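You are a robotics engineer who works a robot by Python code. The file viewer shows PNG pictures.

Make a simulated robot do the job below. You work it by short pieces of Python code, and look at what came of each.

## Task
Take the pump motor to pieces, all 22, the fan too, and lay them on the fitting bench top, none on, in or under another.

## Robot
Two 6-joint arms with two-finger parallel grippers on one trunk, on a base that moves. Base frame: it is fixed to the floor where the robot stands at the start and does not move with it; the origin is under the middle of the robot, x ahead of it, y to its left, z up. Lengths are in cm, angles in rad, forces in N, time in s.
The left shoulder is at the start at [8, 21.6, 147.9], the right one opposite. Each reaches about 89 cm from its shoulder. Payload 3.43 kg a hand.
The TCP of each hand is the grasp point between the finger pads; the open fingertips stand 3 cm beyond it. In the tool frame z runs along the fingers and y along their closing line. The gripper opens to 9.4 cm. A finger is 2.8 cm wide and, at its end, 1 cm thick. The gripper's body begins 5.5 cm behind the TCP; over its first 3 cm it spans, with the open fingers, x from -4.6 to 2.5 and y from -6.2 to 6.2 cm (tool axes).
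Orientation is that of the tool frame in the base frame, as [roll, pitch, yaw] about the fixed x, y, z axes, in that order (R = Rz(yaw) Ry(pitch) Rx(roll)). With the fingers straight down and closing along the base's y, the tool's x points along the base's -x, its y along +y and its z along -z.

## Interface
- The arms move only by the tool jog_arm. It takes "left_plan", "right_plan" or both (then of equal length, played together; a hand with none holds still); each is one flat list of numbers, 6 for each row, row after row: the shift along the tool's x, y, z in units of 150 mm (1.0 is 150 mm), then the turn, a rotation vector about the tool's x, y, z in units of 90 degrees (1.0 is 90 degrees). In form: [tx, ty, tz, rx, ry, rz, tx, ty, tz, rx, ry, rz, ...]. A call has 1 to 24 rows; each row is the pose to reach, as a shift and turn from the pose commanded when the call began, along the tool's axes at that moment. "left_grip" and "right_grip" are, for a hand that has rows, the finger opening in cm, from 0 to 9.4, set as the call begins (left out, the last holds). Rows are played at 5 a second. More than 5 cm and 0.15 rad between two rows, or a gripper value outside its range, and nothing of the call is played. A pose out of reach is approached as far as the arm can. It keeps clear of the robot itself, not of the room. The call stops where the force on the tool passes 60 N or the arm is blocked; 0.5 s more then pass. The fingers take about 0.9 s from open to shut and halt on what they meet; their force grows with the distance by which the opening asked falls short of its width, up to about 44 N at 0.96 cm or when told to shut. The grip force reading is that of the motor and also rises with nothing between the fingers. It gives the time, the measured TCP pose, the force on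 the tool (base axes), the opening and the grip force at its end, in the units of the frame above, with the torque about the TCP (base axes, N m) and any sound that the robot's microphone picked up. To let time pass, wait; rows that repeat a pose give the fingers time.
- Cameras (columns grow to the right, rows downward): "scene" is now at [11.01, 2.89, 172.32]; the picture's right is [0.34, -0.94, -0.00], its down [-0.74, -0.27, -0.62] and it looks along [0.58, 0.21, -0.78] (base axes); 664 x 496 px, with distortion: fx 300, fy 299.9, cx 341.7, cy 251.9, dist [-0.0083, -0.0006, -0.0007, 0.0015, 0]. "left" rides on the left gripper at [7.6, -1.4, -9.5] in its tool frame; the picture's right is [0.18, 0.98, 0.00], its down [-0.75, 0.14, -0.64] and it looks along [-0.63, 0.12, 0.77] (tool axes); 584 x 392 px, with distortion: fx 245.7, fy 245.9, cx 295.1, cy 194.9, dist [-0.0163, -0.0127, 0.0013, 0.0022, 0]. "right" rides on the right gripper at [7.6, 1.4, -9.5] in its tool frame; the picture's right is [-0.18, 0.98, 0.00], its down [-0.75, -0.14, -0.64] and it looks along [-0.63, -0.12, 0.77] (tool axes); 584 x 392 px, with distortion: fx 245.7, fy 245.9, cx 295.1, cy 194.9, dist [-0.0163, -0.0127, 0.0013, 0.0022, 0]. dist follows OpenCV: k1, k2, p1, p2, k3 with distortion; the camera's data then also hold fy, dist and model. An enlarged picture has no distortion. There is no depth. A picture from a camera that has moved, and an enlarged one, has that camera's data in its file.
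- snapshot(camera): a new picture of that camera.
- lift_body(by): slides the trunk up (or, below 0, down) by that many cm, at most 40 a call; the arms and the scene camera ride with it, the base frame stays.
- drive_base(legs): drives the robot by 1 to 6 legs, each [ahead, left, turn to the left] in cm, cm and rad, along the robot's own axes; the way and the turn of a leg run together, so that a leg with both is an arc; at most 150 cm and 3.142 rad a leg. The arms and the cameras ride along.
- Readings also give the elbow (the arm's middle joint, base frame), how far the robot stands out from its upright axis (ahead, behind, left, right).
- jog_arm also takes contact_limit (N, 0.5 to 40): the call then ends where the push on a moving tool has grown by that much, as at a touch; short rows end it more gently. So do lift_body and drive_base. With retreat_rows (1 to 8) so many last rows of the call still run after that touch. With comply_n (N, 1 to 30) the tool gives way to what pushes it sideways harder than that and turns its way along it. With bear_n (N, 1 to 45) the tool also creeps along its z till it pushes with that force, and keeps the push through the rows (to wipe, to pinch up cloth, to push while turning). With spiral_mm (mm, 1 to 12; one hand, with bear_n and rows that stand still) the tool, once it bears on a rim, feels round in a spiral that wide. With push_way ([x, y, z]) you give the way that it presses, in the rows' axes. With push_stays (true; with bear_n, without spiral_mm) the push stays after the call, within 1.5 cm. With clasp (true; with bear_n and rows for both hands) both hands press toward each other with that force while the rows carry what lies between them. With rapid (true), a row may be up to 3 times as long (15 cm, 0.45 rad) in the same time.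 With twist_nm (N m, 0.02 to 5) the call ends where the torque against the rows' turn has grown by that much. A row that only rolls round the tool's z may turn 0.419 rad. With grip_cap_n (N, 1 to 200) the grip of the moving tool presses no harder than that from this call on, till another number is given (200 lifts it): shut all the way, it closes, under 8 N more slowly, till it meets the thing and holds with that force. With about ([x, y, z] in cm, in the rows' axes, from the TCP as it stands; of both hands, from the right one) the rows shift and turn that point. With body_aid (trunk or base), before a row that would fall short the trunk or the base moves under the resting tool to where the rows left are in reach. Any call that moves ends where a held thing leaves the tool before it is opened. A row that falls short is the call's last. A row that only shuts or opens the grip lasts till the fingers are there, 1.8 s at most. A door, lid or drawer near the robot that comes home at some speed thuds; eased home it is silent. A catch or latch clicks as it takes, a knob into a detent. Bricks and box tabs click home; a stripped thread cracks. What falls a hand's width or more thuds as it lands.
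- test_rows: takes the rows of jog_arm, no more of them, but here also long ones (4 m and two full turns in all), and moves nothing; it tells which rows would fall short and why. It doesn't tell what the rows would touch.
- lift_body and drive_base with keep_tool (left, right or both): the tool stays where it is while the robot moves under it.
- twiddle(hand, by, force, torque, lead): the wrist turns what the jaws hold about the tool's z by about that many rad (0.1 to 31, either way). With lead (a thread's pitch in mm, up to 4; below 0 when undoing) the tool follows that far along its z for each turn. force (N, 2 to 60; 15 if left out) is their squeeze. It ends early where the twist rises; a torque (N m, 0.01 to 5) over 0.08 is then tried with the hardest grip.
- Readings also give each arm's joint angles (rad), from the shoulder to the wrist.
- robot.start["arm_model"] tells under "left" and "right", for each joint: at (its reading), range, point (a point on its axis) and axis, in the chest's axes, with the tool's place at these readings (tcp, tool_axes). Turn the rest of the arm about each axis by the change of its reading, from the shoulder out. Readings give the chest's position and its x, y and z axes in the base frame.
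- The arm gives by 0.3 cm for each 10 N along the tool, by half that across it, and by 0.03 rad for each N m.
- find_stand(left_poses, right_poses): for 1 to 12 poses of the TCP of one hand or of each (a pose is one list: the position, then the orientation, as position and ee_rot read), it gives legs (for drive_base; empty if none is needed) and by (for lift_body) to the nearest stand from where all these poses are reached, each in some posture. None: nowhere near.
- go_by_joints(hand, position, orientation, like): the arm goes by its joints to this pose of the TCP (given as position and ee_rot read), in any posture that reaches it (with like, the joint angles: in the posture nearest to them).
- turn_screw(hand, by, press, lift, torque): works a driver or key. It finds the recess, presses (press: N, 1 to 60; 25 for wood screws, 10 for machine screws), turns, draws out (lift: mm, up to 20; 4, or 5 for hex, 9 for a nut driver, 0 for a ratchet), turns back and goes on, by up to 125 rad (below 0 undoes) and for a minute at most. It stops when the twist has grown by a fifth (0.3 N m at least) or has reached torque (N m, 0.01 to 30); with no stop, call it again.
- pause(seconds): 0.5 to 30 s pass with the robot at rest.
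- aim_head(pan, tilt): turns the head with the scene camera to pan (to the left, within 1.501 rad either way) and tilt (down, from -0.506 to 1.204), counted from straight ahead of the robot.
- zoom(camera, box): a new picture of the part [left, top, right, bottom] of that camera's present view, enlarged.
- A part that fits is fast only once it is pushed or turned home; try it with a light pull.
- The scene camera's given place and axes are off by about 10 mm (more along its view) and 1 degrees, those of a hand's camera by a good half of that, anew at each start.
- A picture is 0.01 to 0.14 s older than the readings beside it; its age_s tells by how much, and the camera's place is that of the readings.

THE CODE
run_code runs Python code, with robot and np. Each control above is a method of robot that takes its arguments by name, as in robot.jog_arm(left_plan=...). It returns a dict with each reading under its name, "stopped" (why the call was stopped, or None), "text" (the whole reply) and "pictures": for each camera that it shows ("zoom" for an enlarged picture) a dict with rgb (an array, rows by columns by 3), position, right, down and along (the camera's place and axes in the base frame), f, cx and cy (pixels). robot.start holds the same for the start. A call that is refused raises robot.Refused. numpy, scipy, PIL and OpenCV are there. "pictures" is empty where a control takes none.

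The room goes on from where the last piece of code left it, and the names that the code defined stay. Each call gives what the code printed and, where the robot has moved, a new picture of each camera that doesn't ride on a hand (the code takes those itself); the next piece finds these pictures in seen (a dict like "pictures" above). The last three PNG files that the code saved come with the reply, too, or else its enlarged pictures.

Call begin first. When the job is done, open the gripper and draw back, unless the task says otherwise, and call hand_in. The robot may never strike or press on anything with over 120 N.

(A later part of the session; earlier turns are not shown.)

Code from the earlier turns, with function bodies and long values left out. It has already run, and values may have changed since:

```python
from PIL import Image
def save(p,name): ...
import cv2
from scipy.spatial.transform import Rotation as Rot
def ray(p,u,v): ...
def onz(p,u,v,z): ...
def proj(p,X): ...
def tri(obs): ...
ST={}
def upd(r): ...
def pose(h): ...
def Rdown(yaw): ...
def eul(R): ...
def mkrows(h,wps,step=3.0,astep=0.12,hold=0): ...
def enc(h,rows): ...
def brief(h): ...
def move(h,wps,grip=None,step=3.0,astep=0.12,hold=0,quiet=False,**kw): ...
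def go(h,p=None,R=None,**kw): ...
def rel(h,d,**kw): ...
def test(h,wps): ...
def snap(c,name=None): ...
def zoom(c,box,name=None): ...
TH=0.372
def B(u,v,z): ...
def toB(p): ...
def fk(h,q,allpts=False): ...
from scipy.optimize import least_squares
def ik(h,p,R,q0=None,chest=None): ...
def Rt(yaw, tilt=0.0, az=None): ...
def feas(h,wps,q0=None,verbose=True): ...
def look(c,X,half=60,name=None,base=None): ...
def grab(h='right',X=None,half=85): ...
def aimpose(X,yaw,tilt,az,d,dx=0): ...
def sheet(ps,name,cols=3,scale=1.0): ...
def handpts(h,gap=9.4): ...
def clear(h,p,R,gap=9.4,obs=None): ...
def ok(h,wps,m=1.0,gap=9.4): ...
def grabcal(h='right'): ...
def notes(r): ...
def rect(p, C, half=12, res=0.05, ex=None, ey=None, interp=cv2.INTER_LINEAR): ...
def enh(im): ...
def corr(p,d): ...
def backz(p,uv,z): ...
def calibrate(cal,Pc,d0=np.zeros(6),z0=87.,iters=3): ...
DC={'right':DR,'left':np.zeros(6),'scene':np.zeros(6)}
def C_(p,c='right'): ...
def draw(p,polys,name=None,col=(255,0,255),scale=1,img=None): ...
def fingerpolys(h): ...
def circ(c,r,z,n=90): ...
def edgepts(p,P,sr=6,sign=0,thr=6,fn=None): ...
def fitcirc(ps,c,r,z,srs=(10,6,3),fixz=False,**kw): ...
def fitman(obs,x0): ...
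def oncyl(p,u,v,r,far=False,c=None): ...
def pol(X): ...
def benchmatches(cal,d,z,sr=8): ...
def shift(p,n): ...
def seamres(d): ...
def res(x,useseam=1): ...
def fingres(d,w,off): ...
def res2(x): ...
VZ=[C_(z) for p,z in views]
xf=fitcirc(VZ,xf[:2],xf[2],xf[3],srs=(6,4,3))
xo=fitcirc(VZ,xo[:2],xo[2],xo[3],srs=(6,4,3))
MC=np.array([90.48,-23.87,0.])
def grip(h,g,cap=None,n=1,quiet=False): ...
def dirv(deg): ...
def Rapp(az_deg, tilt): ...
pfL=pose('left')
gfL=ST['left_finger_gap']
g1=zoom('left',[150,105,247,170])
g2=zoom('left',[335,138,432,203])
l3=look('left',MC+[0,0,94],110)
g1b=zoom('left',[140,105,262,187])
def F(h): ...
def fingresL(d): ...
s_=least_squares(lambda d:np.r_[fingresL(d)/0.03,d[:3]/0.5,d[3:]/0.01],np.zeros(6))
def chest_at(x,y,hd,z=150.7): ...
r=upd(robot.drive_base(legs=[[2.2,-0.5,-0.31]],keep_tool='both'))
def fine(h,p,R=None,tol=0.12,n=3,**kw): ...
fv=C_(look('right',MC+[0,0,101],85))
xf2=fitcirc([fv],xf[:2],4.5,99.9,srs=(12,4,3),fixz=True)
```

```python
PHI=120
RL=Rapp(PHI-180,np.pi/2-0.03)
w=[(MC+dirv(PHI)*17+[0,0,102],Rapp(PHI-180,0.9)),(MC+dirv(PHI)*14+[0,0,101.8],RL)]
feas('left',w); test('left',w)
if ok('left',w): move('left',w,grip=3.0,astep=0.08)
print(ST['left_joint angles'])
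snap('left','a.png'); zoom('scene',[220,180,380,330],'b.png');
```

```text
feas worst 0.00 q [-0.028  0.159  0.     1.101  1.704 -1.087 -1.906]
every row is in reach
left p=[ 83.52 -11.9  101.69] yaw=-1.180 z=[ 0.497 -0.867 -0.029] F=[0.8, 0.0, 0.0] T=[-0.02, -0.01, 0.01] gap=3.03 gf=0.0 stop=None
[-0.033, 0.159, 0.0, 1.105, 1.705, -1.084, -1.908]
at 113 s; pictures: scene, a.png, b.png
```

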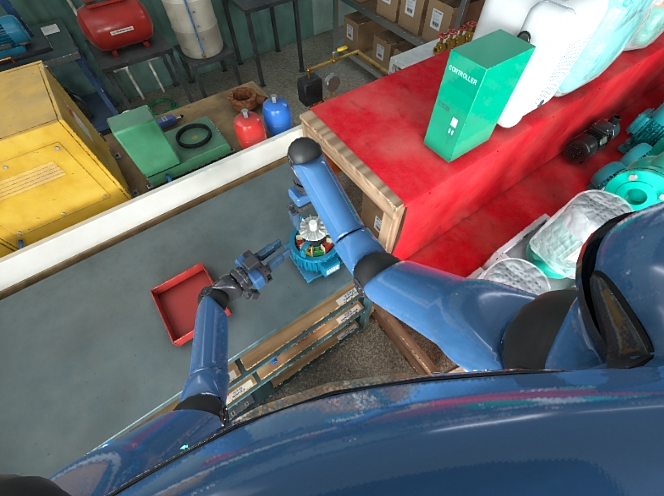

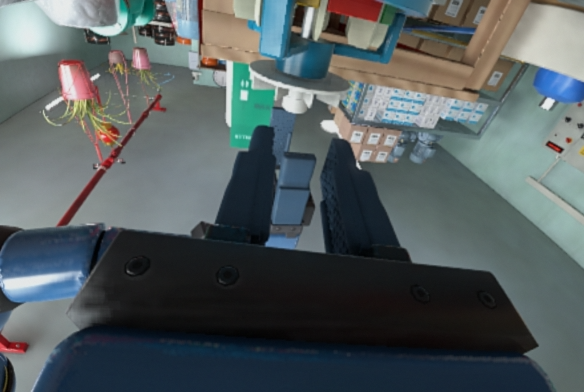

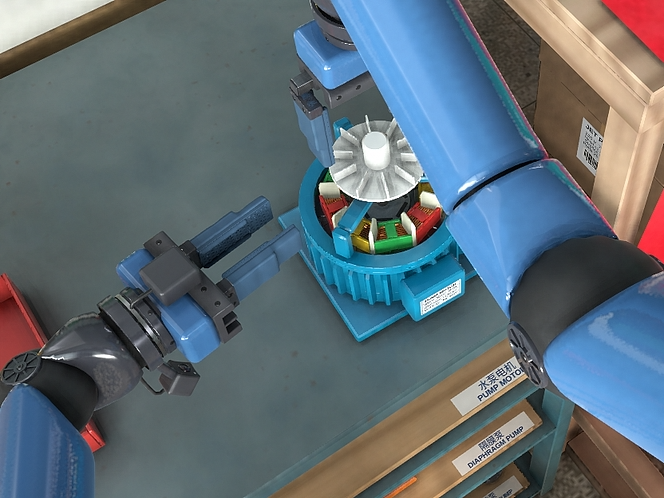

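```python
FC=np.array([90.46,-23.88,0])
fine('right',FC+[0,0,107],Rdown(TH),grip=3.4)
fine('right',FC+[0,0,104.2],Rdown(TH),contact_limit=4,step=0.7)
grip('right',0,cap=200)
rel('right',[0,0,3.0],step=0.4,hold=2)
for i in range(3):
    rel('right',[0,0,0.25],hold=3)
    if F('right')[2]<-11.5 or pose('right')[0][2]>107.75: break
z=C_(look('left',MC+[0,0,101],50),'left')
im=draw(z,[circ(MC,2.25,99.45),circ(MC,4.5,103.3)],scale=1.5); Image.fromarray(im[::-1,::-1]).save('a.png')
```

```text
right p=[ 90.41 -23.78 107.07] yaw=0.373 z=[-0.002 -0.    -1.   ] F=[-0.6, -0.2, -0.1] T=[0.0, -0.01, -0.04] gap=3.42 gf=0.0 stop=None
  ! ["stopped in row 5 (right hand): the force on the tool changed by as much as was asked; the commanded pose now lies on the row's line, as far along as the tool got"]
right p=[ 90.54 -23.88 104.21] yaw=0.372 z=[ 0.004 -0.001 -1.   ] F=[-0.4, -1.1, 1.0] T=[0.05, 0.06, 0.01] gap=3.42 gf=0.2 stop=stopped in row 5 (right hand): the force on the tool changed by as much as was asked; the commanded pose now lies on the row's line, as far along as the tool got
right p=[ 90.61 -23.97 104.24] yaw=0.372 z=[ 0.003  0.001 -1.   ] F=[0.0, 1.0, 2.3] T=[0.07, 0.05, 0.02] gap=2.28 gf=43.6 stop=None
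right p=[ 90.48 -23.96 107.22] yaw=0.372 z=[ 0.003  0.001 -1.   ] F=[-0.5, 0.1, -10.6] T=[0.01, -0.01, 0.01] gap=2.24 gf=44.0 stop=None
right p=[ 90.6  -24.01 107.56] yaw=0.370 z=[ 0.004  0.001 -1.   ] F=[0.1, 1.3, -10.9] T=[0.11, -0.03, 0.0] gap=2.24 gf=43.8 stop=None
right p=[ 90.48 -24.07 107.65] yaw=0.370 z=[ 0.003  0.003 -1.   ] F=[-0.7, 2.5, -10.4] T=[0.16, 0.01, 0.0] gap=2.24 gf=43.9 stop=None
right p=[ 90.67 -23.99 107.94] yaw=0.370 z=[ 0.002 -0.001 -1.   ] F=[-0.9, -0.8, -9.6] T=[0.08, 0.01, 0.0] gap=2.24 gf=44.2 stop=None
at 124 s; pictures: scene, a.png
```

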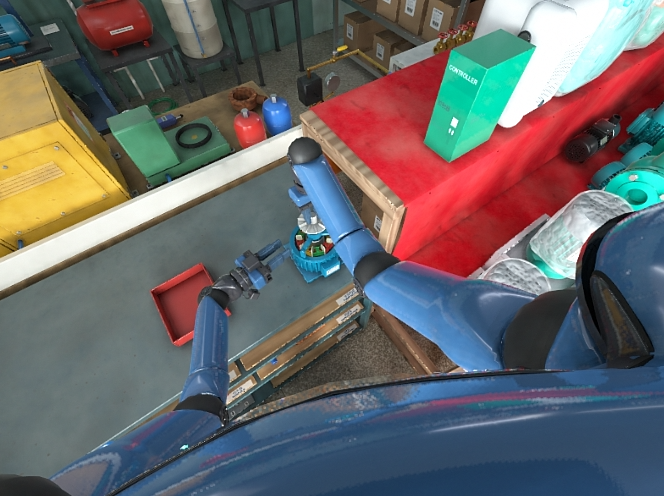

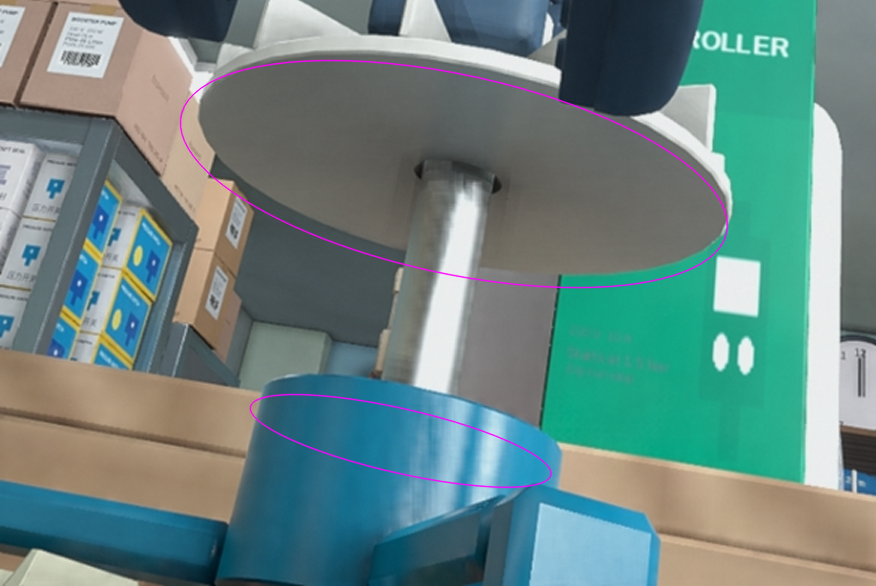

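```python
o,d=ray(z,(875-441)/1.5,(585-270)/1.5); t=((MC-o)@dirv(PHI))/(d@dirv(PHI)); Xs=o+t*d; lat=(Xs-MC)@dirv(PHI+90); print(Xs,lat)
SH=MC+dirv(PHI+90)*lat*0.7
fine('left',SH+dirv(PHI)*8.5+[0,0,101.8],RL,contact_limit=5)
z=C_(look('left',MC+[0,0,101],70),'left')
im1=draw(z,[circ(MC,2.25,99.45),circ(MC,4.5,103.3)]+fingerpolys('left'),scale=1.5)[::-1,::-1]
r=fine('left',SH+dirv(PHI)*1.7+[0,0,101.6],RL,contact_limit=4,step=0.7)
z=C_(look('left',MC+[0,0,101],70),'left')
im2=draw(z,[circ(MC,2.25,99.45),circ(MC,4.5,103.3)]+fingerpolys('left'),scale=1.5)[::-1,::-1]
sheet([im1,im2],'a.png',cols=2); zoom('scene',[265,205,345,285],'b.png'); print(brief('right'))
```

```text
[ 90.354 -23.943 101.998] 0.14598771732874768
left p=[ 86.32 -16.57 101.78] yaw=-1.045 z=[ 0.497 -0.867 -0.032] F=[-0.1, 1.4, -0.4] T=[0.03, 0.04, -0.01] gap=3.03 gf=0.1 stop=None
left p=[ 89.23 -22.44 101.66] yaw=-0.989 z=[ 0.506 -0.862 -0.033] F=[0.0, 0.0, -0.1] T=[-0.06, 0.01, 0.04] gap=3.03 gf=0.1 stop=None
right p=[ 90.67 -23.98 107.95] yaw=0.370 z=[ 0.004 -0.    -1.   ] F=[-0.4, 0.3, -11.7] T=[0.09, 0.04, 0.02] gap=2.24 gf=43.9 stop=None
at 134 s; pictures: scene, a.png, b.png
```

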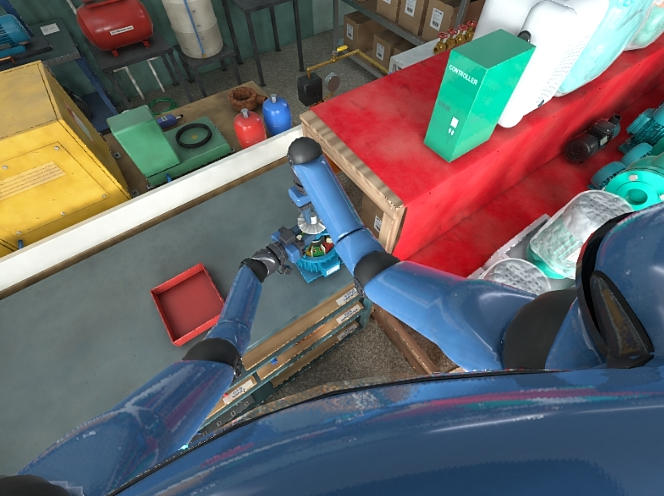

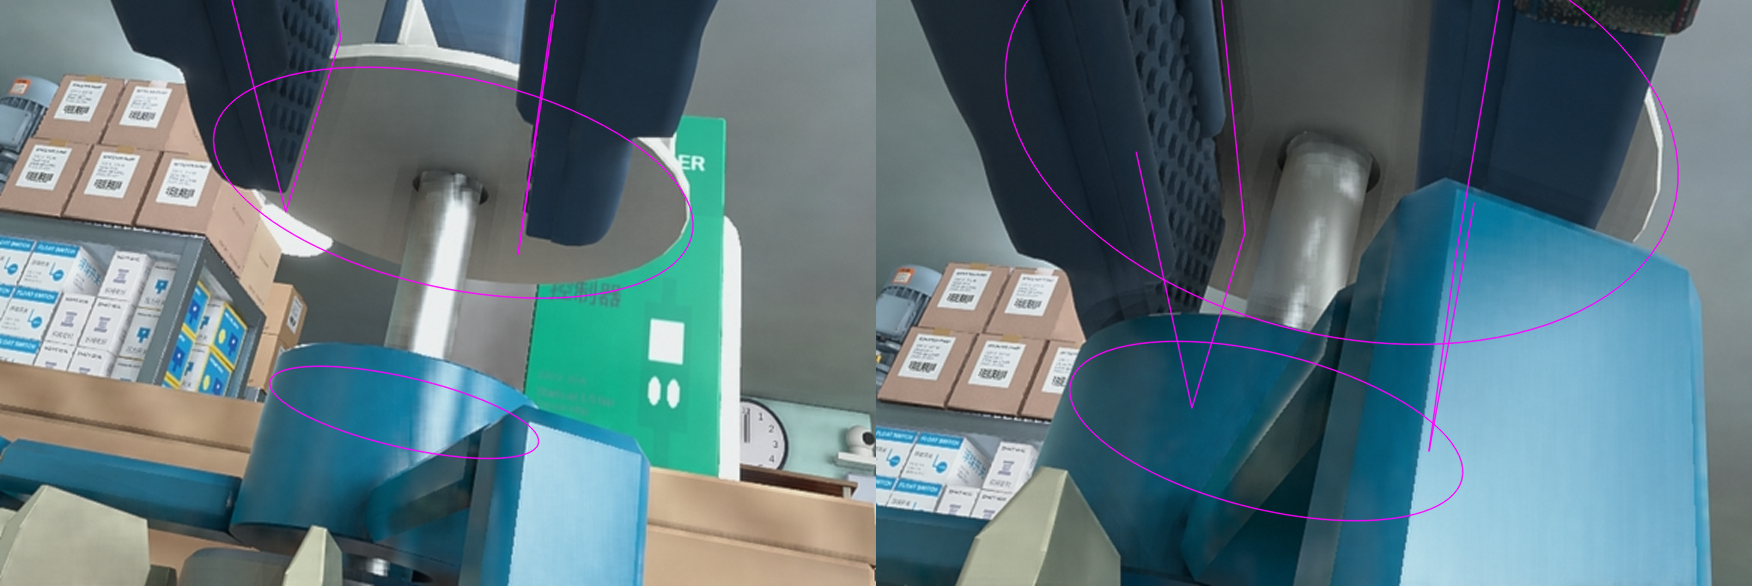

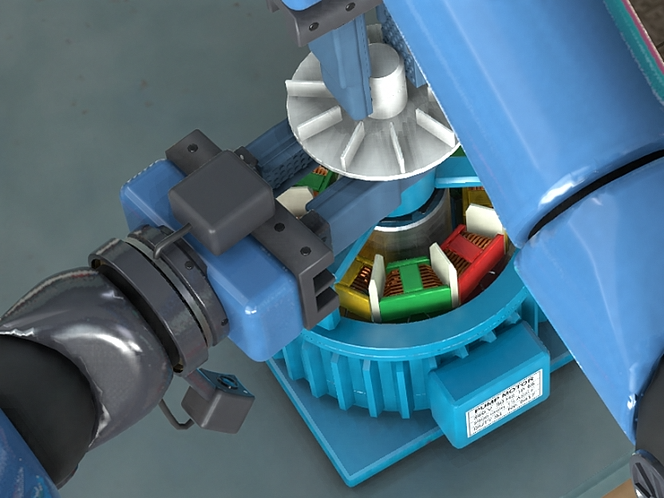

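```python
grip('left',0,cap=200); print(brief('right'))
for i in range(8):
    r=rel('right',[0,0,0.3],step=0.15,hold=2)
    print('     L',pose('left')[0],F('left'),ST['left_finger_gap'])
    if r['stopped'] or F('right')[2]<-32: break
zoom('scene',[265,205,345,285],'b.png')
z=look('left',MC+[0,0,101],70); Image.fromarray(z['rgb'][::-1,::-1]).save('a.png')
```

```text
left p=[ 89.47 -22.47 101.58] yaw=-1.088 z=[ 0.508 -0.861 -0.028] F=[1.4, 1.2, 0.0] T=[-0.04, 0.08, 0.07] gap=1.16 gf=43.6 stop=None
right p=[ 90.66 -23.98 107.95] yaw=0.370 z=[ 0.002  0.    -1.   ] F=[-1.5, -0.6, -9.5] T=[0.06, 0.05, -0.01] gap=2.24 gf=43.5 stop=None
  ! ['heard: pop']
right p=[ 90.57 -24.06 108.69] yaw=0.371 z=[ 0.002 -0.005 -1.   ] F=[-4.3, -0.3, -2.4] T=[-0.03, 0.14, -0.02] gap=2.24 gf=44.0 stop=None
     L [ 89.51 -22.31 101.13] [ 4.2  1.1 -2.1] 1.16
right p=[ 90.57 -23.99 108.93] yaw=0.371 z=[ 0.004 -0.002 -1.   ] F=[-2.8, -2.2, -1.2] T=[-0.08, 0.12, -0.03] gap=2.24 gf=44.2 stop=None
     L [ 89.5  -22.3  101.13] [ 4.   1.  -2.2] 1.16
right p=[ 90.65 -23.95 109.16] yaw=0.371 z=[ 0.006 -0.002 -1.   ] F=[0.2, 0.0, -0.5] T=[0.01, 0.01, 0.0] gap=2.24 gf=43.8 stop=None
     L [ 89.48 -22.31 101.11] [ 2.9  0.4 -2.4] 1.16
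right p=[ 90.59 -24.02 109.34] yaw=0.371 z=[ 0.004 -0.003 -1.   ] F=[-0.1, -0.3, -0.1] T=[-0.01, -0.01, 0.0] gap=2.24 gf=43.5 stop=None
     L [ 89.48 -22.3  101.11] [ 3.2  1.1 -1.7] 1.16
right p=[ 90.57 -23.89 109.67] yaw=0.371 z=[ 0.004 -0.003 -1.   ] F=[-0.5, 0.6, -1.2] T=[0.0, -0.03, 0.0] gap=2.24 gf=44.2 stop=None
     L [ 89.48 -22.3  101.11] [ 2.7  1.  -1.9] 1.16
right p=[ 90.61 -23.92 109.9 ] yaw=0.371 z=[ 0.004 -0.003 -1.   ] F=[-0.5, -0.6, -1.0] T=[-0.01, 0.03, 0.02] gap=2.24 gf=43.8 stop=None
     L [ 89.48 -22.3  101.11] [ 3.3  0.4 -2.6] 1.16
right p=[ 90.59 -23.94 110.35] yaw=0.371 z=[ 0.004 -0.003 -1.   ] F=[-0.3, 0.7, -1.3] T=[-0.01, 0.0, -0.04] gap=2.24 gf=43.9 stop=None
     L [ 89.48 -22.3  101.11] [ 4.2  0.4 -1.5] 1.16
right p=[ 90.58 -23.86 110.63] yaw=0.371 z=[ 0.004 -0.003 -1.   ] F=[0.2, -0.9, -0.7] T=[0.0, 0.0, -0.01] gap=2.24 gf=43.9 stop=None
     L [ 89.48 -22.31 101.11] [ 3.7  1.  -2.7] 1.16
at 142 s; pictures: scene, b.png, a.png
```

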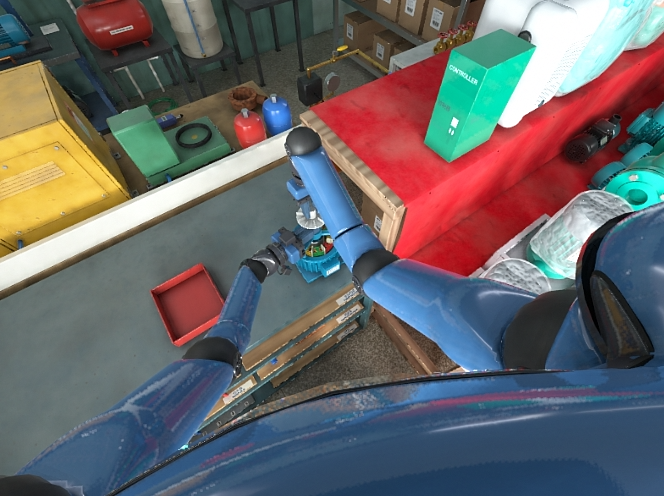

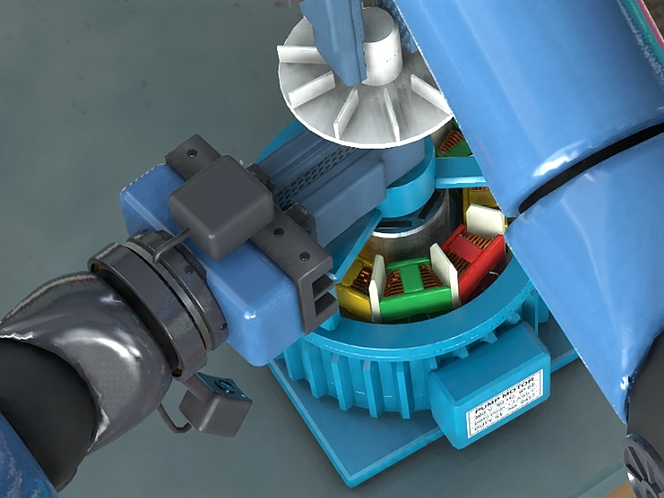

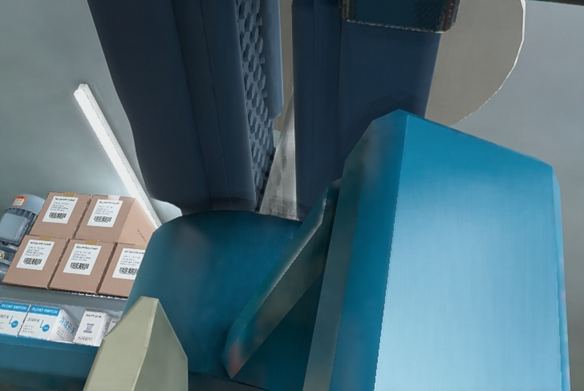

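```python
go('right',[90.6,-23.9,113],step=0.6)
ims=[zoom('scene',[285,205,345,265])]
for cap in (20,12,9,7.5,6.5):
    grip('left',0,cap=cap,n=4)
    ims.append(zoom('scene',[285,205,345,265]))
sheet(ims,'a.png',scale=0.8)
```

```text
right p=[ 90.57 -24.03 113.  ] yaw=0.371 z=[ 0.004 -0.003 -1.   ] F=[-0.6, 0.4, 0.6] T=[0.01, 0.01, 0.03] gap=2.24 gf=44.2 stop=None
left p=[ 89.47 -22.3  101.09] yaw=-1.108 z=[ 0.509 -0.86  -0.034] F=[3.0, 0.7, -2.2] T=[0.16, 0.01, 0.08] gap=1.18 gf=22.8 stop=None
left p=[ 89.5  -22.31 101.12] yaw=-1.061 z=[ 0.504 -0.863 -0.042] F=[4.0, 1.1, -2.7] T=[0.11, -0.02, 0.1] gap=1.18 gf=13.7 stop=None
left p=[ 89.47 -22.29 101.11] yaw=-1.053 z=[ 0.507 -0.861 -0.041] F=[3.1, 1.6, -1.9] T=[0.14, -0.01, 0.05] gap=1.18 gf=8.9 stop=None
left p=[ 89.48 -22.29 101.13] yaw=-1.029 z=[ 0.503 -0.863 -0.04 ] F=[2.1, 0.8, -2.7] T=[0.07, 0.25, -0.15] gap=1.18 gf=8.7 stop=None
left p=[ 89.48 -22.3  101.21] yaw=-1.135 z=[ 0.506 -0.862 -0.038] F=[0.1, 3.1, -9.2] T=[0.06, 0.2, 0.09] gap=1.19 gf=9.4 stop=None
at 148 s; pictures: scene, a.png
```

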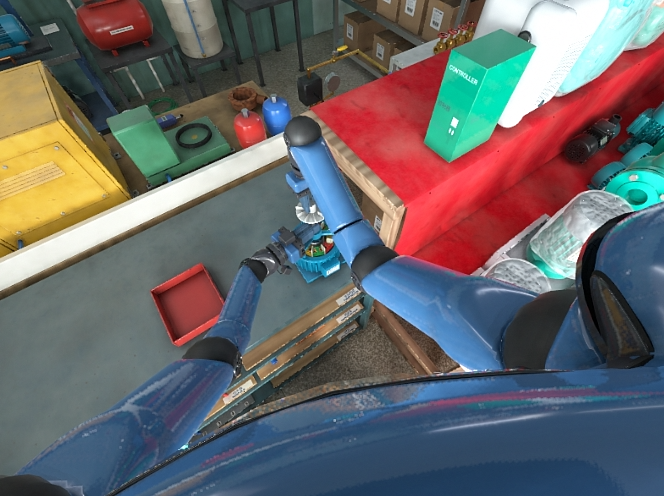

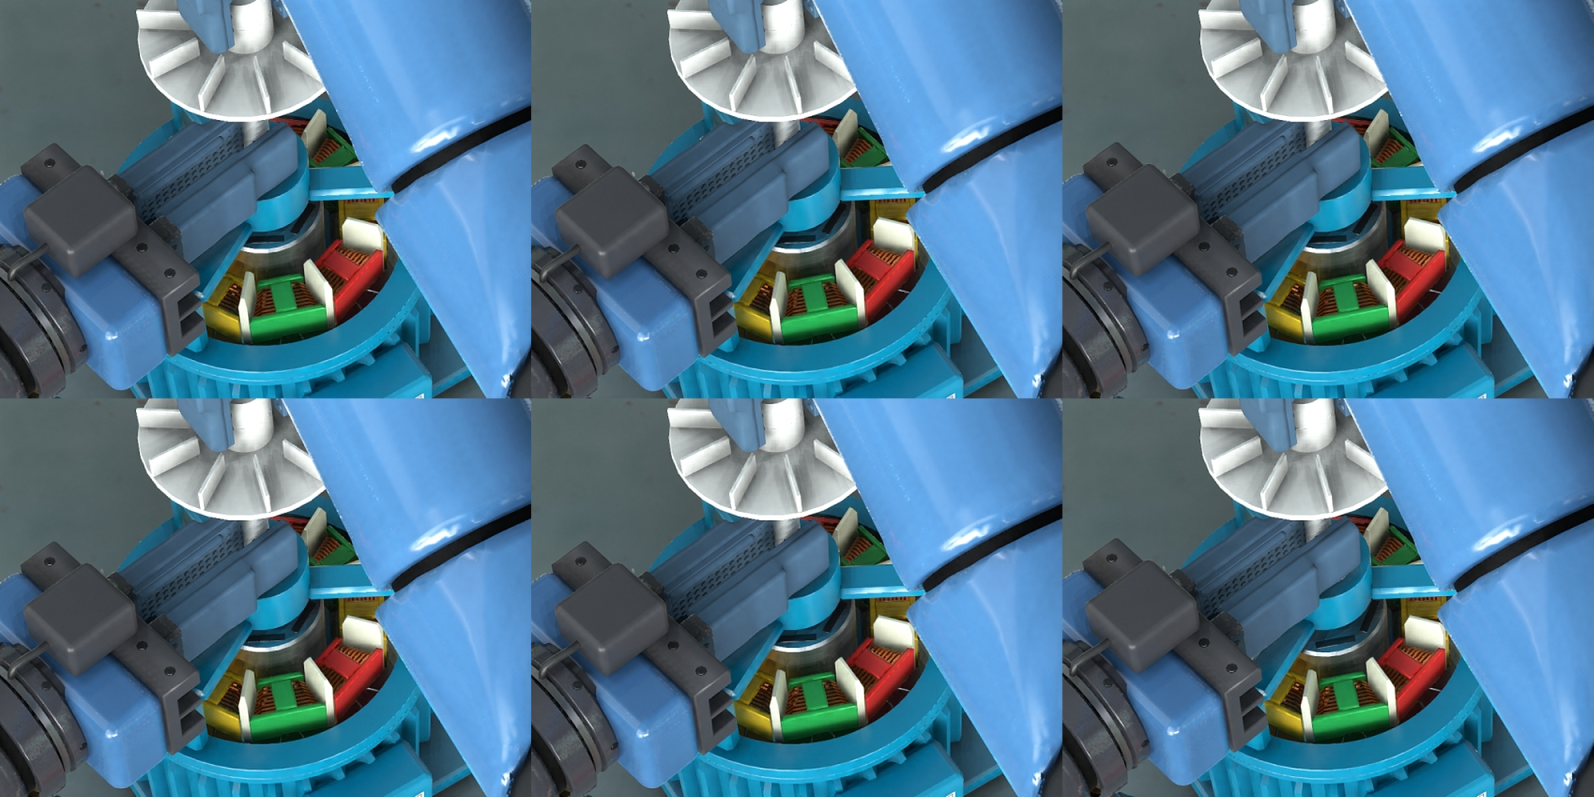

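```python
ims=[]
for cap in (6.0,5.5,5.0,4.5,4.0,3.5):
    grip('left',0,cap=cap,n=6)
    ims.append(zoom('scene',[285,205,345,265]))
sheet(ims,'a.png',scale=0.8)
```

```text
left p=[ 89.38 -22.36 101.36] yaw=-1.089 z=[ 0.505 -0.862 -0.034] F=[1.9, 1.5, -2.3] T=[0.19, 0.03, 0.07] gap=1.16 gf=8.1 stop=None
left p=[ 89.38 -22.36 101.36] yaw=-1.070 z=[ 0.506 -0.862 -0.035] F=[3.8, 1.4, -2.0] T=[0.17, 0.03, 0.05] gap=1.16 gf=7.6 stop=None
left p=[ 89.38 -22.36 101.36] yaw=-1.070 z=[ 0.506 -0.862 -0.035] F=[2.6, 1.5, -2.7] T=[0.17, 0.05, 0.05] gap=1.16 gf=8.2 stop=None
left p=[ 89.38 -22.36 101.36] yaw=-1.070 z=[ 0.506 -0.862 -0.035] F=[3.6, 2.2, -1.6] T=[0.17, 0.03, 0.06] gap=1.16 gf=7.8 stop=None
left p=[ 89.45 -22.41 101.54] yaw=-1.231 z=[ 0.508 -0.861 -0.028] F=[2.1, 1.5, -0.8] T=[0.06, 0.12, 0.07] gap=1.16 gf=4.8 stop=None
left p=[ 89.45 -22.42 101.54] yaw=-1.230 z=[ 0.509 -0.86  -0.028] F=[2.6, 1.2, 0.7] T=[0.05, 0.09, 0.09] gap=1.16 gf=4.2 stop=None
at 156 s; pictures: scene, a.png
```

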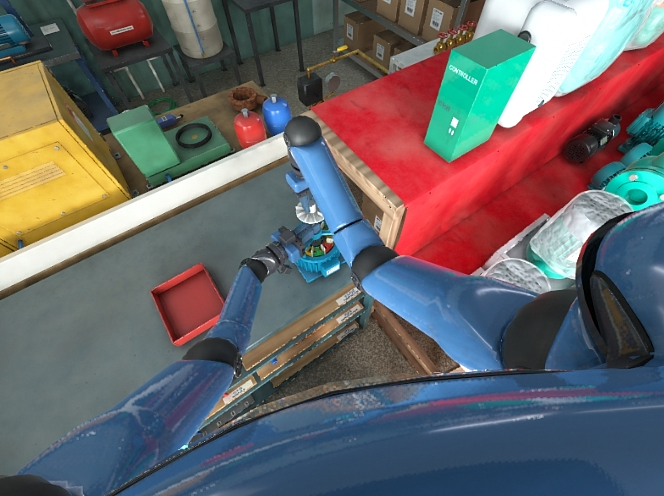

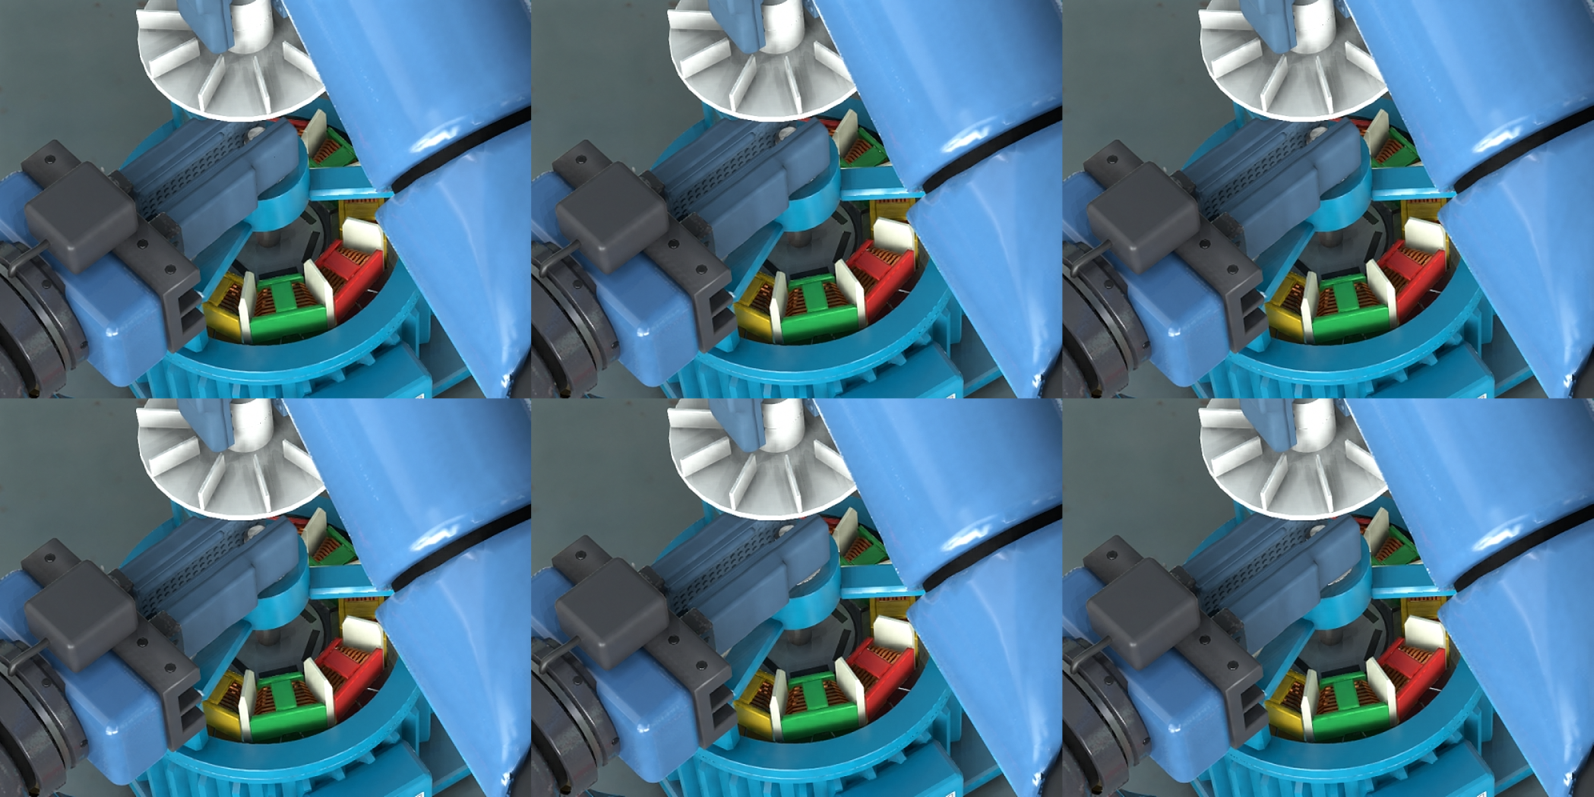

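```python
grip('left',3.5,cap=200)
go('left',SH+dirv(PHI)*14+[0,0,102],RL,step=1.5)
w=[(MC+dirv(PHI)*18+[0,0,102],Rapp(PHI-180,0.9)),(B(66,-18,103),Rapp(-10,0.3)),(B(66,-6,103),Rapp(10,0.1))]
if ok('left',w): move('left',w)
print(ST['left_joint angles'])
lv=C_(snap('left','a.png'),'left')
upd(robot.aim_head(pan=0.3,tilt=0.95))
sc1=snap('scene'); Image.fromarray(cv2.resize(sc1['rgb'],None,fx=2,fy=2,interpolation=cv2.INTER_CUBIC)).save('b.png')
```

```text
left p=[ 89.37 -22.43 101.49] yaw=-1.211 z=[ 0.509 -0.86  -0.033] F=[0.2, -0.3, 0.1] T=[0.0, 0.0, -0.02] gap=3.47 gf=0.0 stop=None
left p=[ 83.58 -11.59 102.02] yaw=-1.001 z=[ 0.493 -0.87  -0.029] F=[0.4, -0.2, -0.6] T=[0.0, -0.03, 0.0] gap=3.47 gf=0.2 stop=None
left p=[ 63.51  18.28 102.94] yaw=0.181 z=[ 0.095  0.013 -0.995] F=[-0.7, 0.1, 0.0] T=[0.02, -0.05, 0.02] gap=3.47 gf=0.0 stop=None
[0.398, -0.129, 0.0, 2.103, 0.031, -1.88, -0.258]
at 166 s; pictures: scene, a.png, b.png
```

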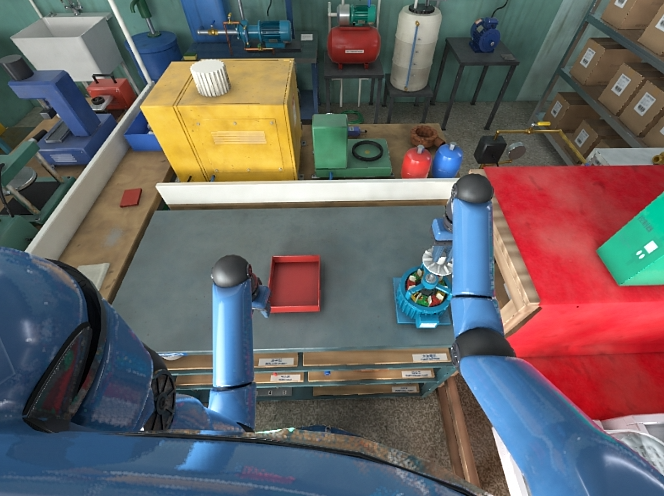

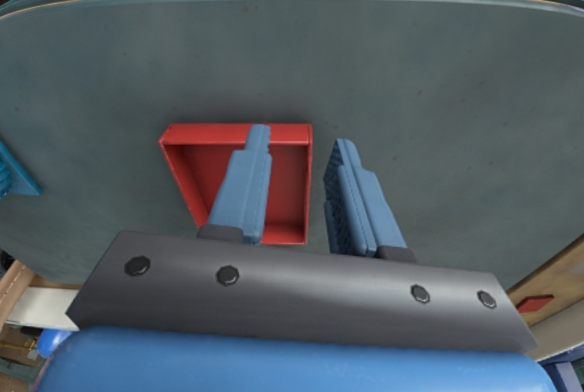

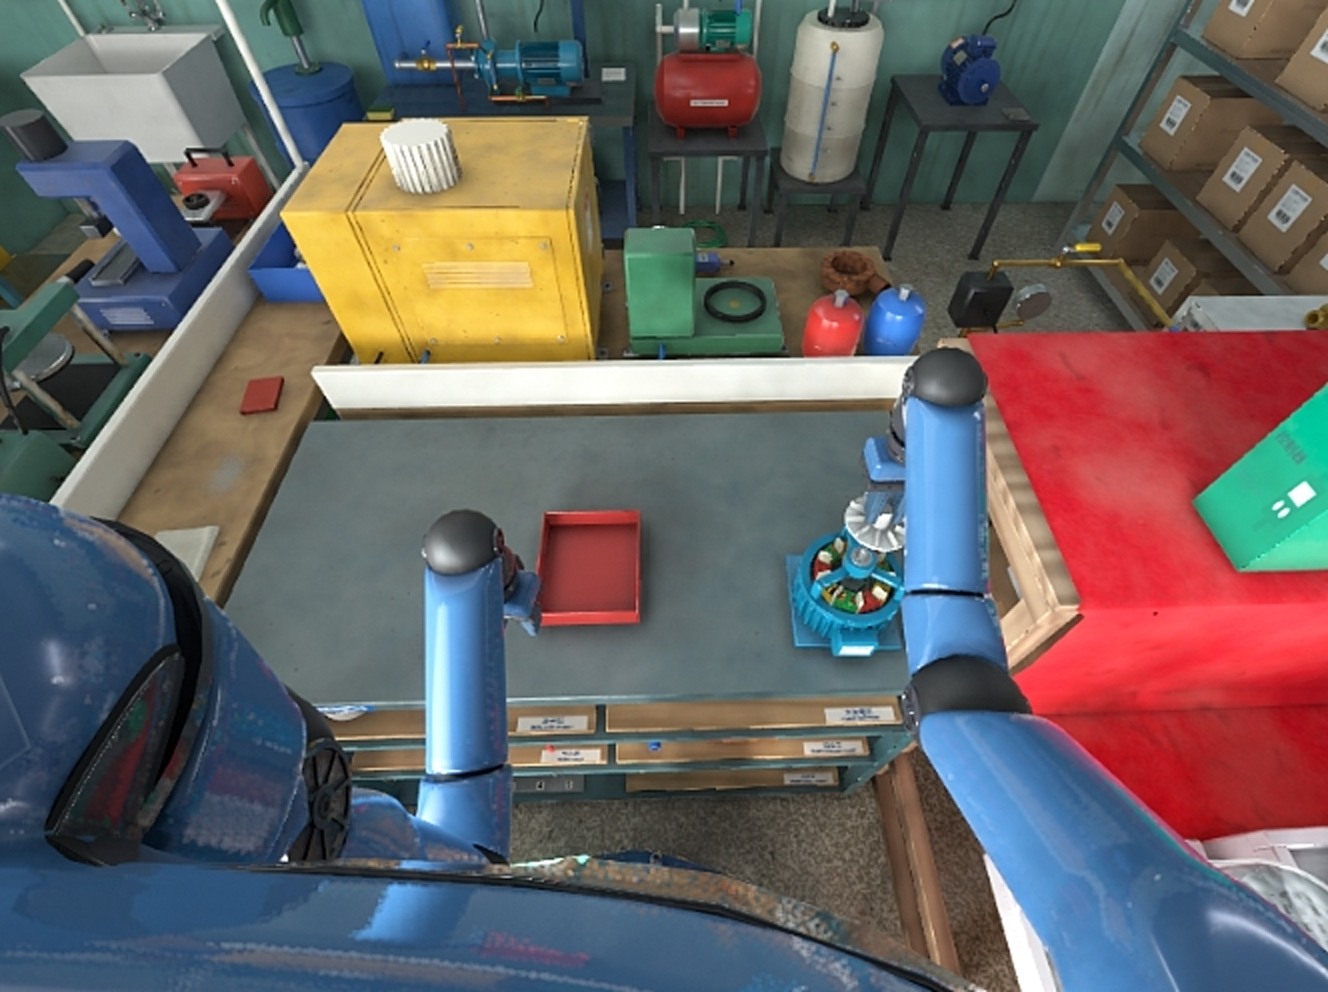

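```python
print('tray rim by left cam',[toB(onz(lv,u,v,88.3)) for u,v in [(160,141),(312,141),(306,245)]],'bottom',[toB(onz(lv,u,v,85.05)) for u,v in [(168,124),(312,125)]])
print('bench front by left cam',[toB(onz(lv,u,v,85.05)) for u,v in [(60,10),(400,2),(540,10)]])
print('plate corner',toB(onz(lv,42,194,85.7)),toB(onz(C_(l3,'left'),938/2,215/2,85.7)))
for nm,pts,z in [('tray',[(640,511),(544,513),(640,613)],88.3),('plate',[(795,645),(787,556)],85.7),('bench',[(310,421),(880,412),(300,702),(900,694),(225,612)],85.05),('base',[(650,850),(720,868)],30)]:
    print(nm,[toB(onz(sc1,u/2,v/2,z)) for u,v in pts])
print('motor',toB(MC),'robot',toB(np.r_[ST['robot x, y, heading'][:2],0]))
```

```text
tray rim by left cam [array([ 73.269, -21.856,  88.3  ]), array([73.078, -4.838, 88.3  ]), array([93.639, -4.855, 88.3  ])] bottom [array([ 73.008, -22.133,  85.05 ]), array([72.996, -4.768, 85.05 ])]
bench front by left cam [array([ 61.064, -28.431,  85.05 ]), array([61.154,  2.129, 85.05 ]), array([61.049, 14.664, 85.05 ])]
plate corner [ 84.958 -47.567  85.7  ] [ 84.228 -47.432  85.7  ]
tray [array([ 91.142, -20.653,  88.3  ]), array([91.075, -3.826, 88.3  ]), array([ 71.645, -21.038,  88.3  ])]
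plate [array([ 66.909, -45.163,  85.7  ]), array([ 82.986, -45.875,  85.7  ])]
bench [array([117.309,  47.736,  85.05 ]), array([117.197, -69.351,  85.05 ]), array([59.675, 29.782, 85.05 ]), array([ 59.095, -60.019,  85.05 ]), array([74.656, 47.291, 85.05 ])]
base [array([ 44.726, -20.161,  30.   ]), array([ 41.161, -34.698,  30.   ])]
motor [ 75.615 -55.125   0.   ] robot [ 19.828 -25.555   0.   ]
at 166 s; pictures: none, as the robot has not moved
```

```python
OBS=[('cyl',MC[:2],9.5,97.6),('cyl',MC[:2],2.4,102.3),('box',(73,94,-22.2,-4.6),88.5),('box',(50,125,-120,-73),106),('box',(61,120,-72,50),85.1),('box',(63,70,-59,-51),92.5)]
w=[(B(76,-42,112),Rdown(TH)),(B(74,-36,108),Rdown(TH)),(B(72,-34,100),Rdown(TH))]
if ok('right',w,gap=2.3): move('right',w,step=2)
def drive_to(u,v,hd,**kw):
    x,y,h=ST['robot x, y, heading']; d=B(u,v,0)[:2]-[x,y]; hm=(h+hd)/2
    leg=[float(d@[np.cos(hm),np.sin(hm)]),float(d@[-np.sin(hm),np.cos(hm)]),float(hd-h)]
    r=upd(robot.drive_base(legs=[leg],**kw)); print(leg,notes(r),r['stopped'],toB(np.r_[ST['robot x, y, heading'][:2],0]),ST['robot x, y, heading'][2])
drive_to(28.5,-27,0.2)
upd(robot.lift_body(by=-4)); print(brief('right'),ST['chest position'])
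w=[(B(87,-37,94),Rdown(TH))]
if ok('right',w,gap=2.3): move('right',w,step=2)
upd(robot.aim_head(pan=0.0,tilt=1.0));
```

```text
right p=[79.51 -5.61 99.77] yaw=0.372 z=[ 0.001  0.004 -1.   ] F=[-0.5, -0.6, -1.1] T=[-0.03, -0.03, 0.01] gap=2.24 gf=43.5 stop=None
[8.763502320407836, 0.7333375614680168, 0.15100000000000002] [] None [ 28.831 -27.103   0.   ] 0.196
right p=[86.07  3.68 95.82] yaw=0.520 z=[ 0.001  0.006 -1.   ] F=[0.2, 0.3, -0.6] T=[-0.02, -0.05, 0.01] gap=2.24 gf=43.9 stop=None [36.48, -14.99, 146.77]
right p=[94.37 -2.73 93.91] yaw=0.374 z=[-0.003 -0.001 -1.   ] F=[-0.3, -0.4, 0.5] T=[0.02, -0.02, 0.0] gap=2.24 gf=43.8 stop=None
at 176 s; pictures: scene
```

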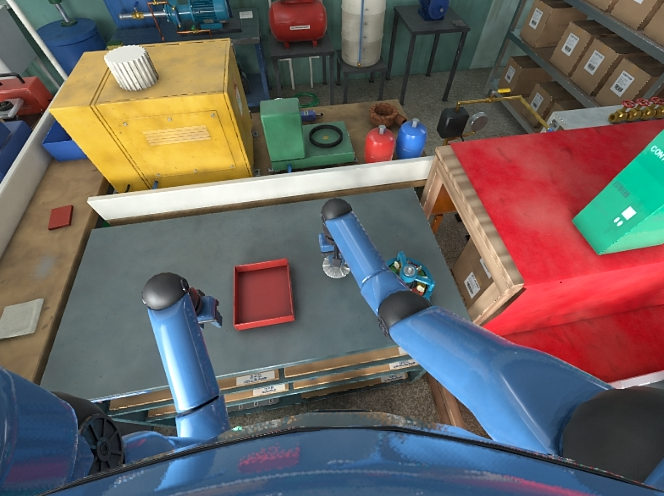

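```python
w=[(B(87.5,-35,90.6),Rdown(TH))]
if ok('right',w,gap=2.3): move('right',w,step=1.5)
r=rel('right',[0,0,-1.6],contact_limit=2.5,step=0.25)
zoom('scene',[305,235,365,295],'a.png')
if r['stopped']:
    grip('right',4.5); rel('right',[0,0,7],step=1.5)
    look('right',B(87.5,-35,86),70,'b.png')
```

```text
right p=[94.5  -0.9  90.71] yaw=0.374 z=[ 0.005 -0.001 -1.   ] F=[0.1, -0.3, -0.7] T=[0.01, 0.0, -0.01] gap=2.24 gf=43.8 stop=None
  ! ["stopped in row 7 (right hand): the force on the tool changed by as much as was asked; the commanded pose now lies on the row's line, as far along as the tool got"]
right p=[94.45 -0.76 89.47] yaw=0.374 z=[ 0.002  0.    -1.   ] F=[-0.1, 0.7, 1.3] T=[0.0, 0.07, -0.03] gap=2.24 gf=43.8 stop=stopped in row 7 (right hand): the force on the tool changed by as much as was asked; the commanded pose now lies on the row's line, as far along as the tool got
right p=[94.41 -0.91 89.47] yaw=0.374 z=[ 0.002  0.    -1.   ] F=[0.6, -0.6, -0.8] T=[0.0, -0.02, -0.01] gap=4.44 gf=0.0 stop=None
right p=[94.41 -0.82 96.41] yaw=0.374 z=[ 0.004  0.001 -1.   ] F=[-0.1, -0.8, 0.5] T=[0.0, 0.02, -0.03] gap=4.44 gf=0.1 stop=None
at 181 s; pictures: scene, a.png, b.png
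```

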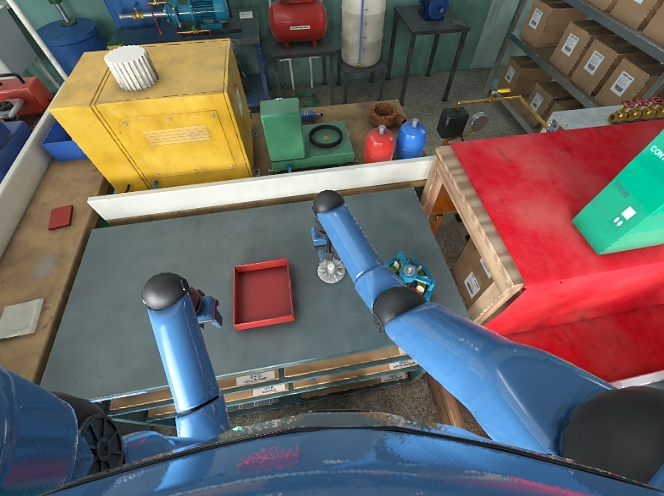

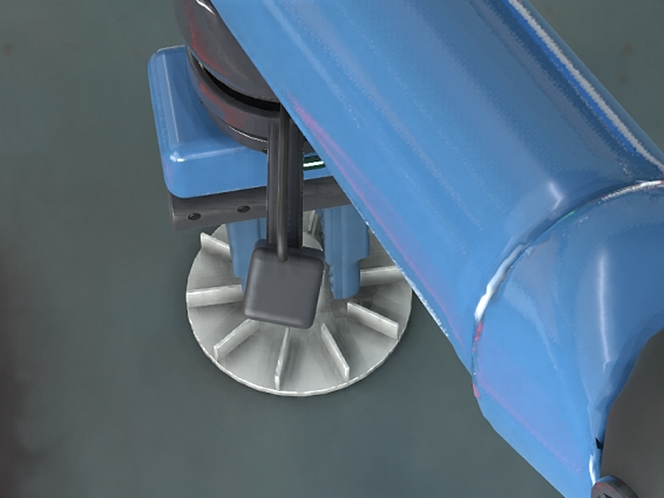

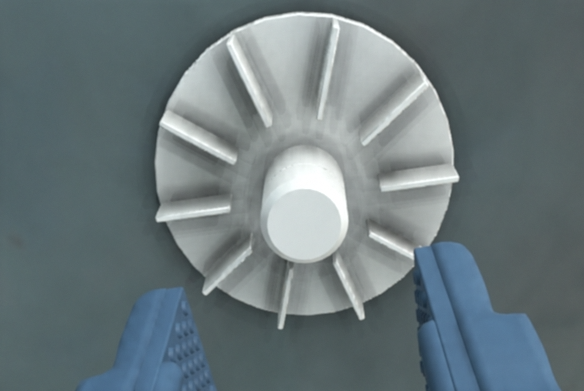

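```python
OBS.append(('cyl',B(87.5,-35,0)[:2],4.8,88.5))
w=[(B(76,-35,99),Rdown(TH)),(B(58,-40,99),Rdown(TH)),(B(52,-52,99),Rdown(TH))]
if ok('right',w,gap=4.5): move('right',w)
upd(robot.lift_body(by=4)); print(ST['chest position'],ST['trunk travel left (down, up)'])
YL=-0.56
w=[(B(84,-18,106),Rdown(0)),(B(80,-40,107),Rdown(YL)),(MC+[0,0,107],Rdown(YL))]
if ok('left',w): move('left',w,grip=9.4)
z=C_(look('left',MC+[0,0,96],85),'left')
x1=fitcirc([z],MC[:2],2.25,99.45,srs=(12,4,3),fixz=True)
x2=fitcirc([z],MC[:2],8.05,93.86,srs=(12,4,3),fixz=True)
draw(z,[circ(MC,2.25,99.45),circ(MC,0.6,101.8),circ(MC,8.05,93.86)],'a.png',scale=2);
```

```text
right p=[ 67.07 -29.42  99.22] yaw=0.368 z=[-0.001 -0.002 -1.   ] F=[0.8, -0.7, -0.3] T=[0.02, -0.01, -0.02] gap=4.44 gf=0.1 stop=None
[36.7, -15.01, 150.53] [-83.9, 0.1]
left p=[ 90.34 -23.81 107.13] yaw=-0.561 z=[-0.001  0.002 -1.   ] F=[0.4, 0.1, -0.1] T=[-0.01, 0.02, 0.01] gap=9.4 gf=0.1 stop=None
circle [ 90.544 -24.009   2.242  99.45 ] n 173 med 0.014003911481732967
circle [ 90.456 -24.062   8.017  93.86 ] n 120 med 0.01326361285304234
at 191 s; pictures: scene, a.png
```

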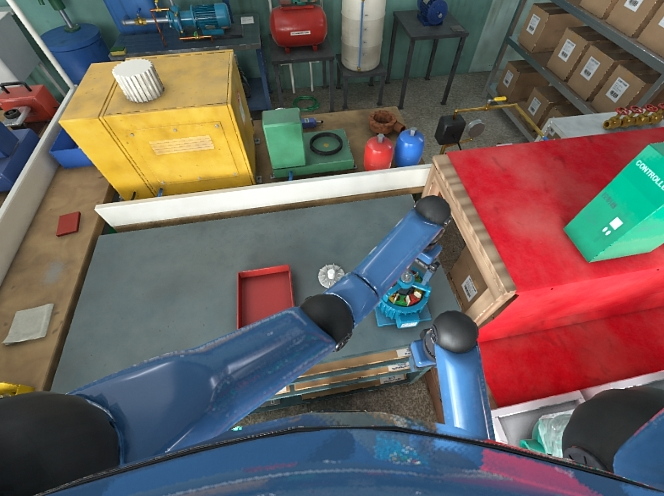

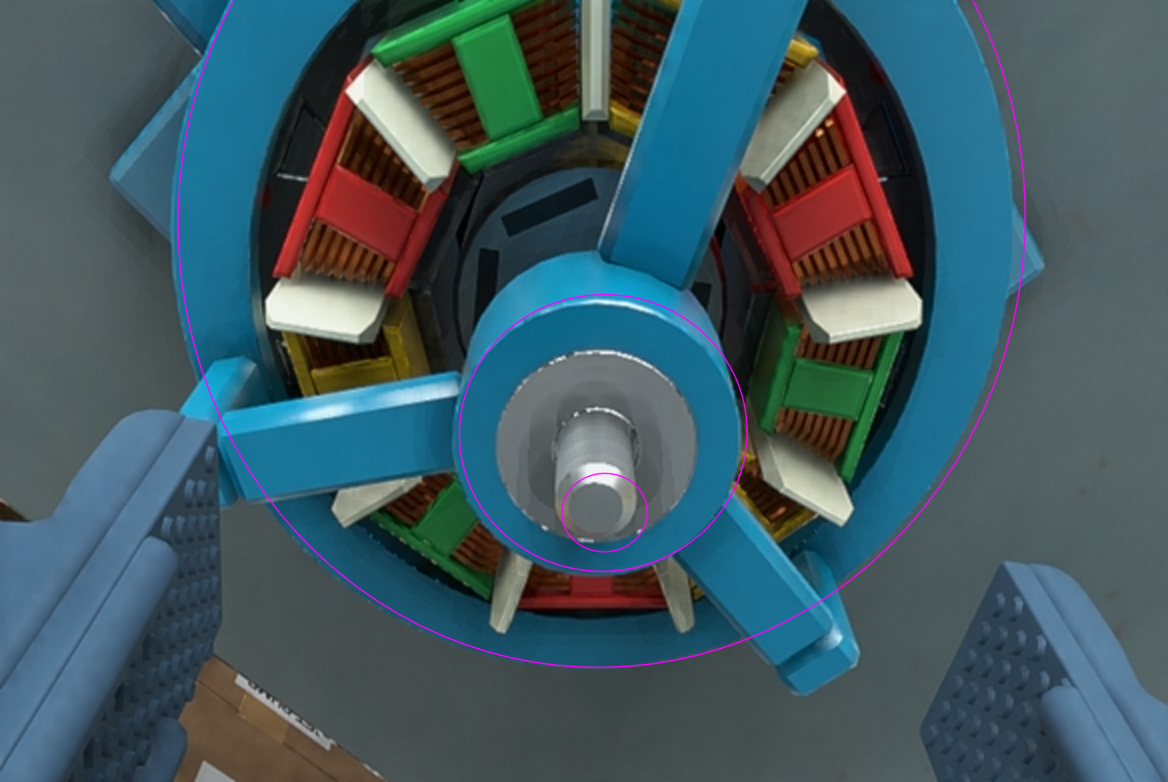

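```python
HC=np.array([90.5,-23.98,0])
fine('left',HC+[0,0,104],Rdown(YL),grip=6.0)
fine('left',HC+[0,0,100.9],Rdown(YL),contact_limit=5,step=0.7)
grip('left',0,cap=200)
for i in range(4):
    r=rel('left',[0,0,0.3],step=0.15,hold=2)
    if r['stopped'] or F('left')[2]<-20: break
zoom('scene',[365,255,445,335],'a.png')
look('left',MC+[0,0,96],85,'b.png');
```

```text
left p=[ 90.44 -23.81 103.93] yaw=-0.561 z=[ 0.005 -0.003 -1.   ] F=[0.2, -1.0, -0.5] T=[0.02, 0.0, 0.01] gap=6.02 gf=0.0 stop=None
left p=[ 90.38 -23.82 101.26] yaw=-0.562 z=[ 0.006 -0.004 -1.   ] F=[0.3, 0.0, 0.1] T=[0.0, 0.01, 0.02] gap=6.02 gf=0.0 stop=None
left p=[ 90.29 -23.81 101.2 ] yaw=-0.562 z=[ 0.005 -0.006 -1.   ] F=[0.9, -2.7, 0.6] T=[0.06, 0.12, 0.0] gap=4.46 gf=44.3 stop=None
left p=[ 90.29 -23.81 101.2 ] yaw=-0.562 z=[ 0.005 -0.006 -1.   ] F=[1.1, -4.8, -5.1] T=[-0.06, -0.09, 0.02] gap=4.46 gf=44.2 stop=None
  ! ['heard: pop']
left p=[ 90.32 -23.69 101.71] yaw=-0.561 z=[ 0.005 -0.007 -1.   ] F=[1.7, -2.0, -2.9] T=[-0.11, -0.06, 0.01] gap=4.46 gf=43.7 stop=None
left p=[ 90.44 -23.86 101.95] yaw=-0.561 z=[ 0.005 -0.005 -1.   ] F=[-1.4, 0.2, -2.1] T=[0.02, 0.09, -0.01] gap=4.46 gf=43.8 stop=None
left p=[ 90.34 -23.89 102.3 ] yaw=-0.560 z=[ 0.003 -0.005 -1.   ] F=[-0.9, 0.7, -2.7] T=[0.03, 0.01, 0.01] gap=4.46 gf=43.7 stop=None
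at 203 s; pictures: scene, a.png, b.png
```

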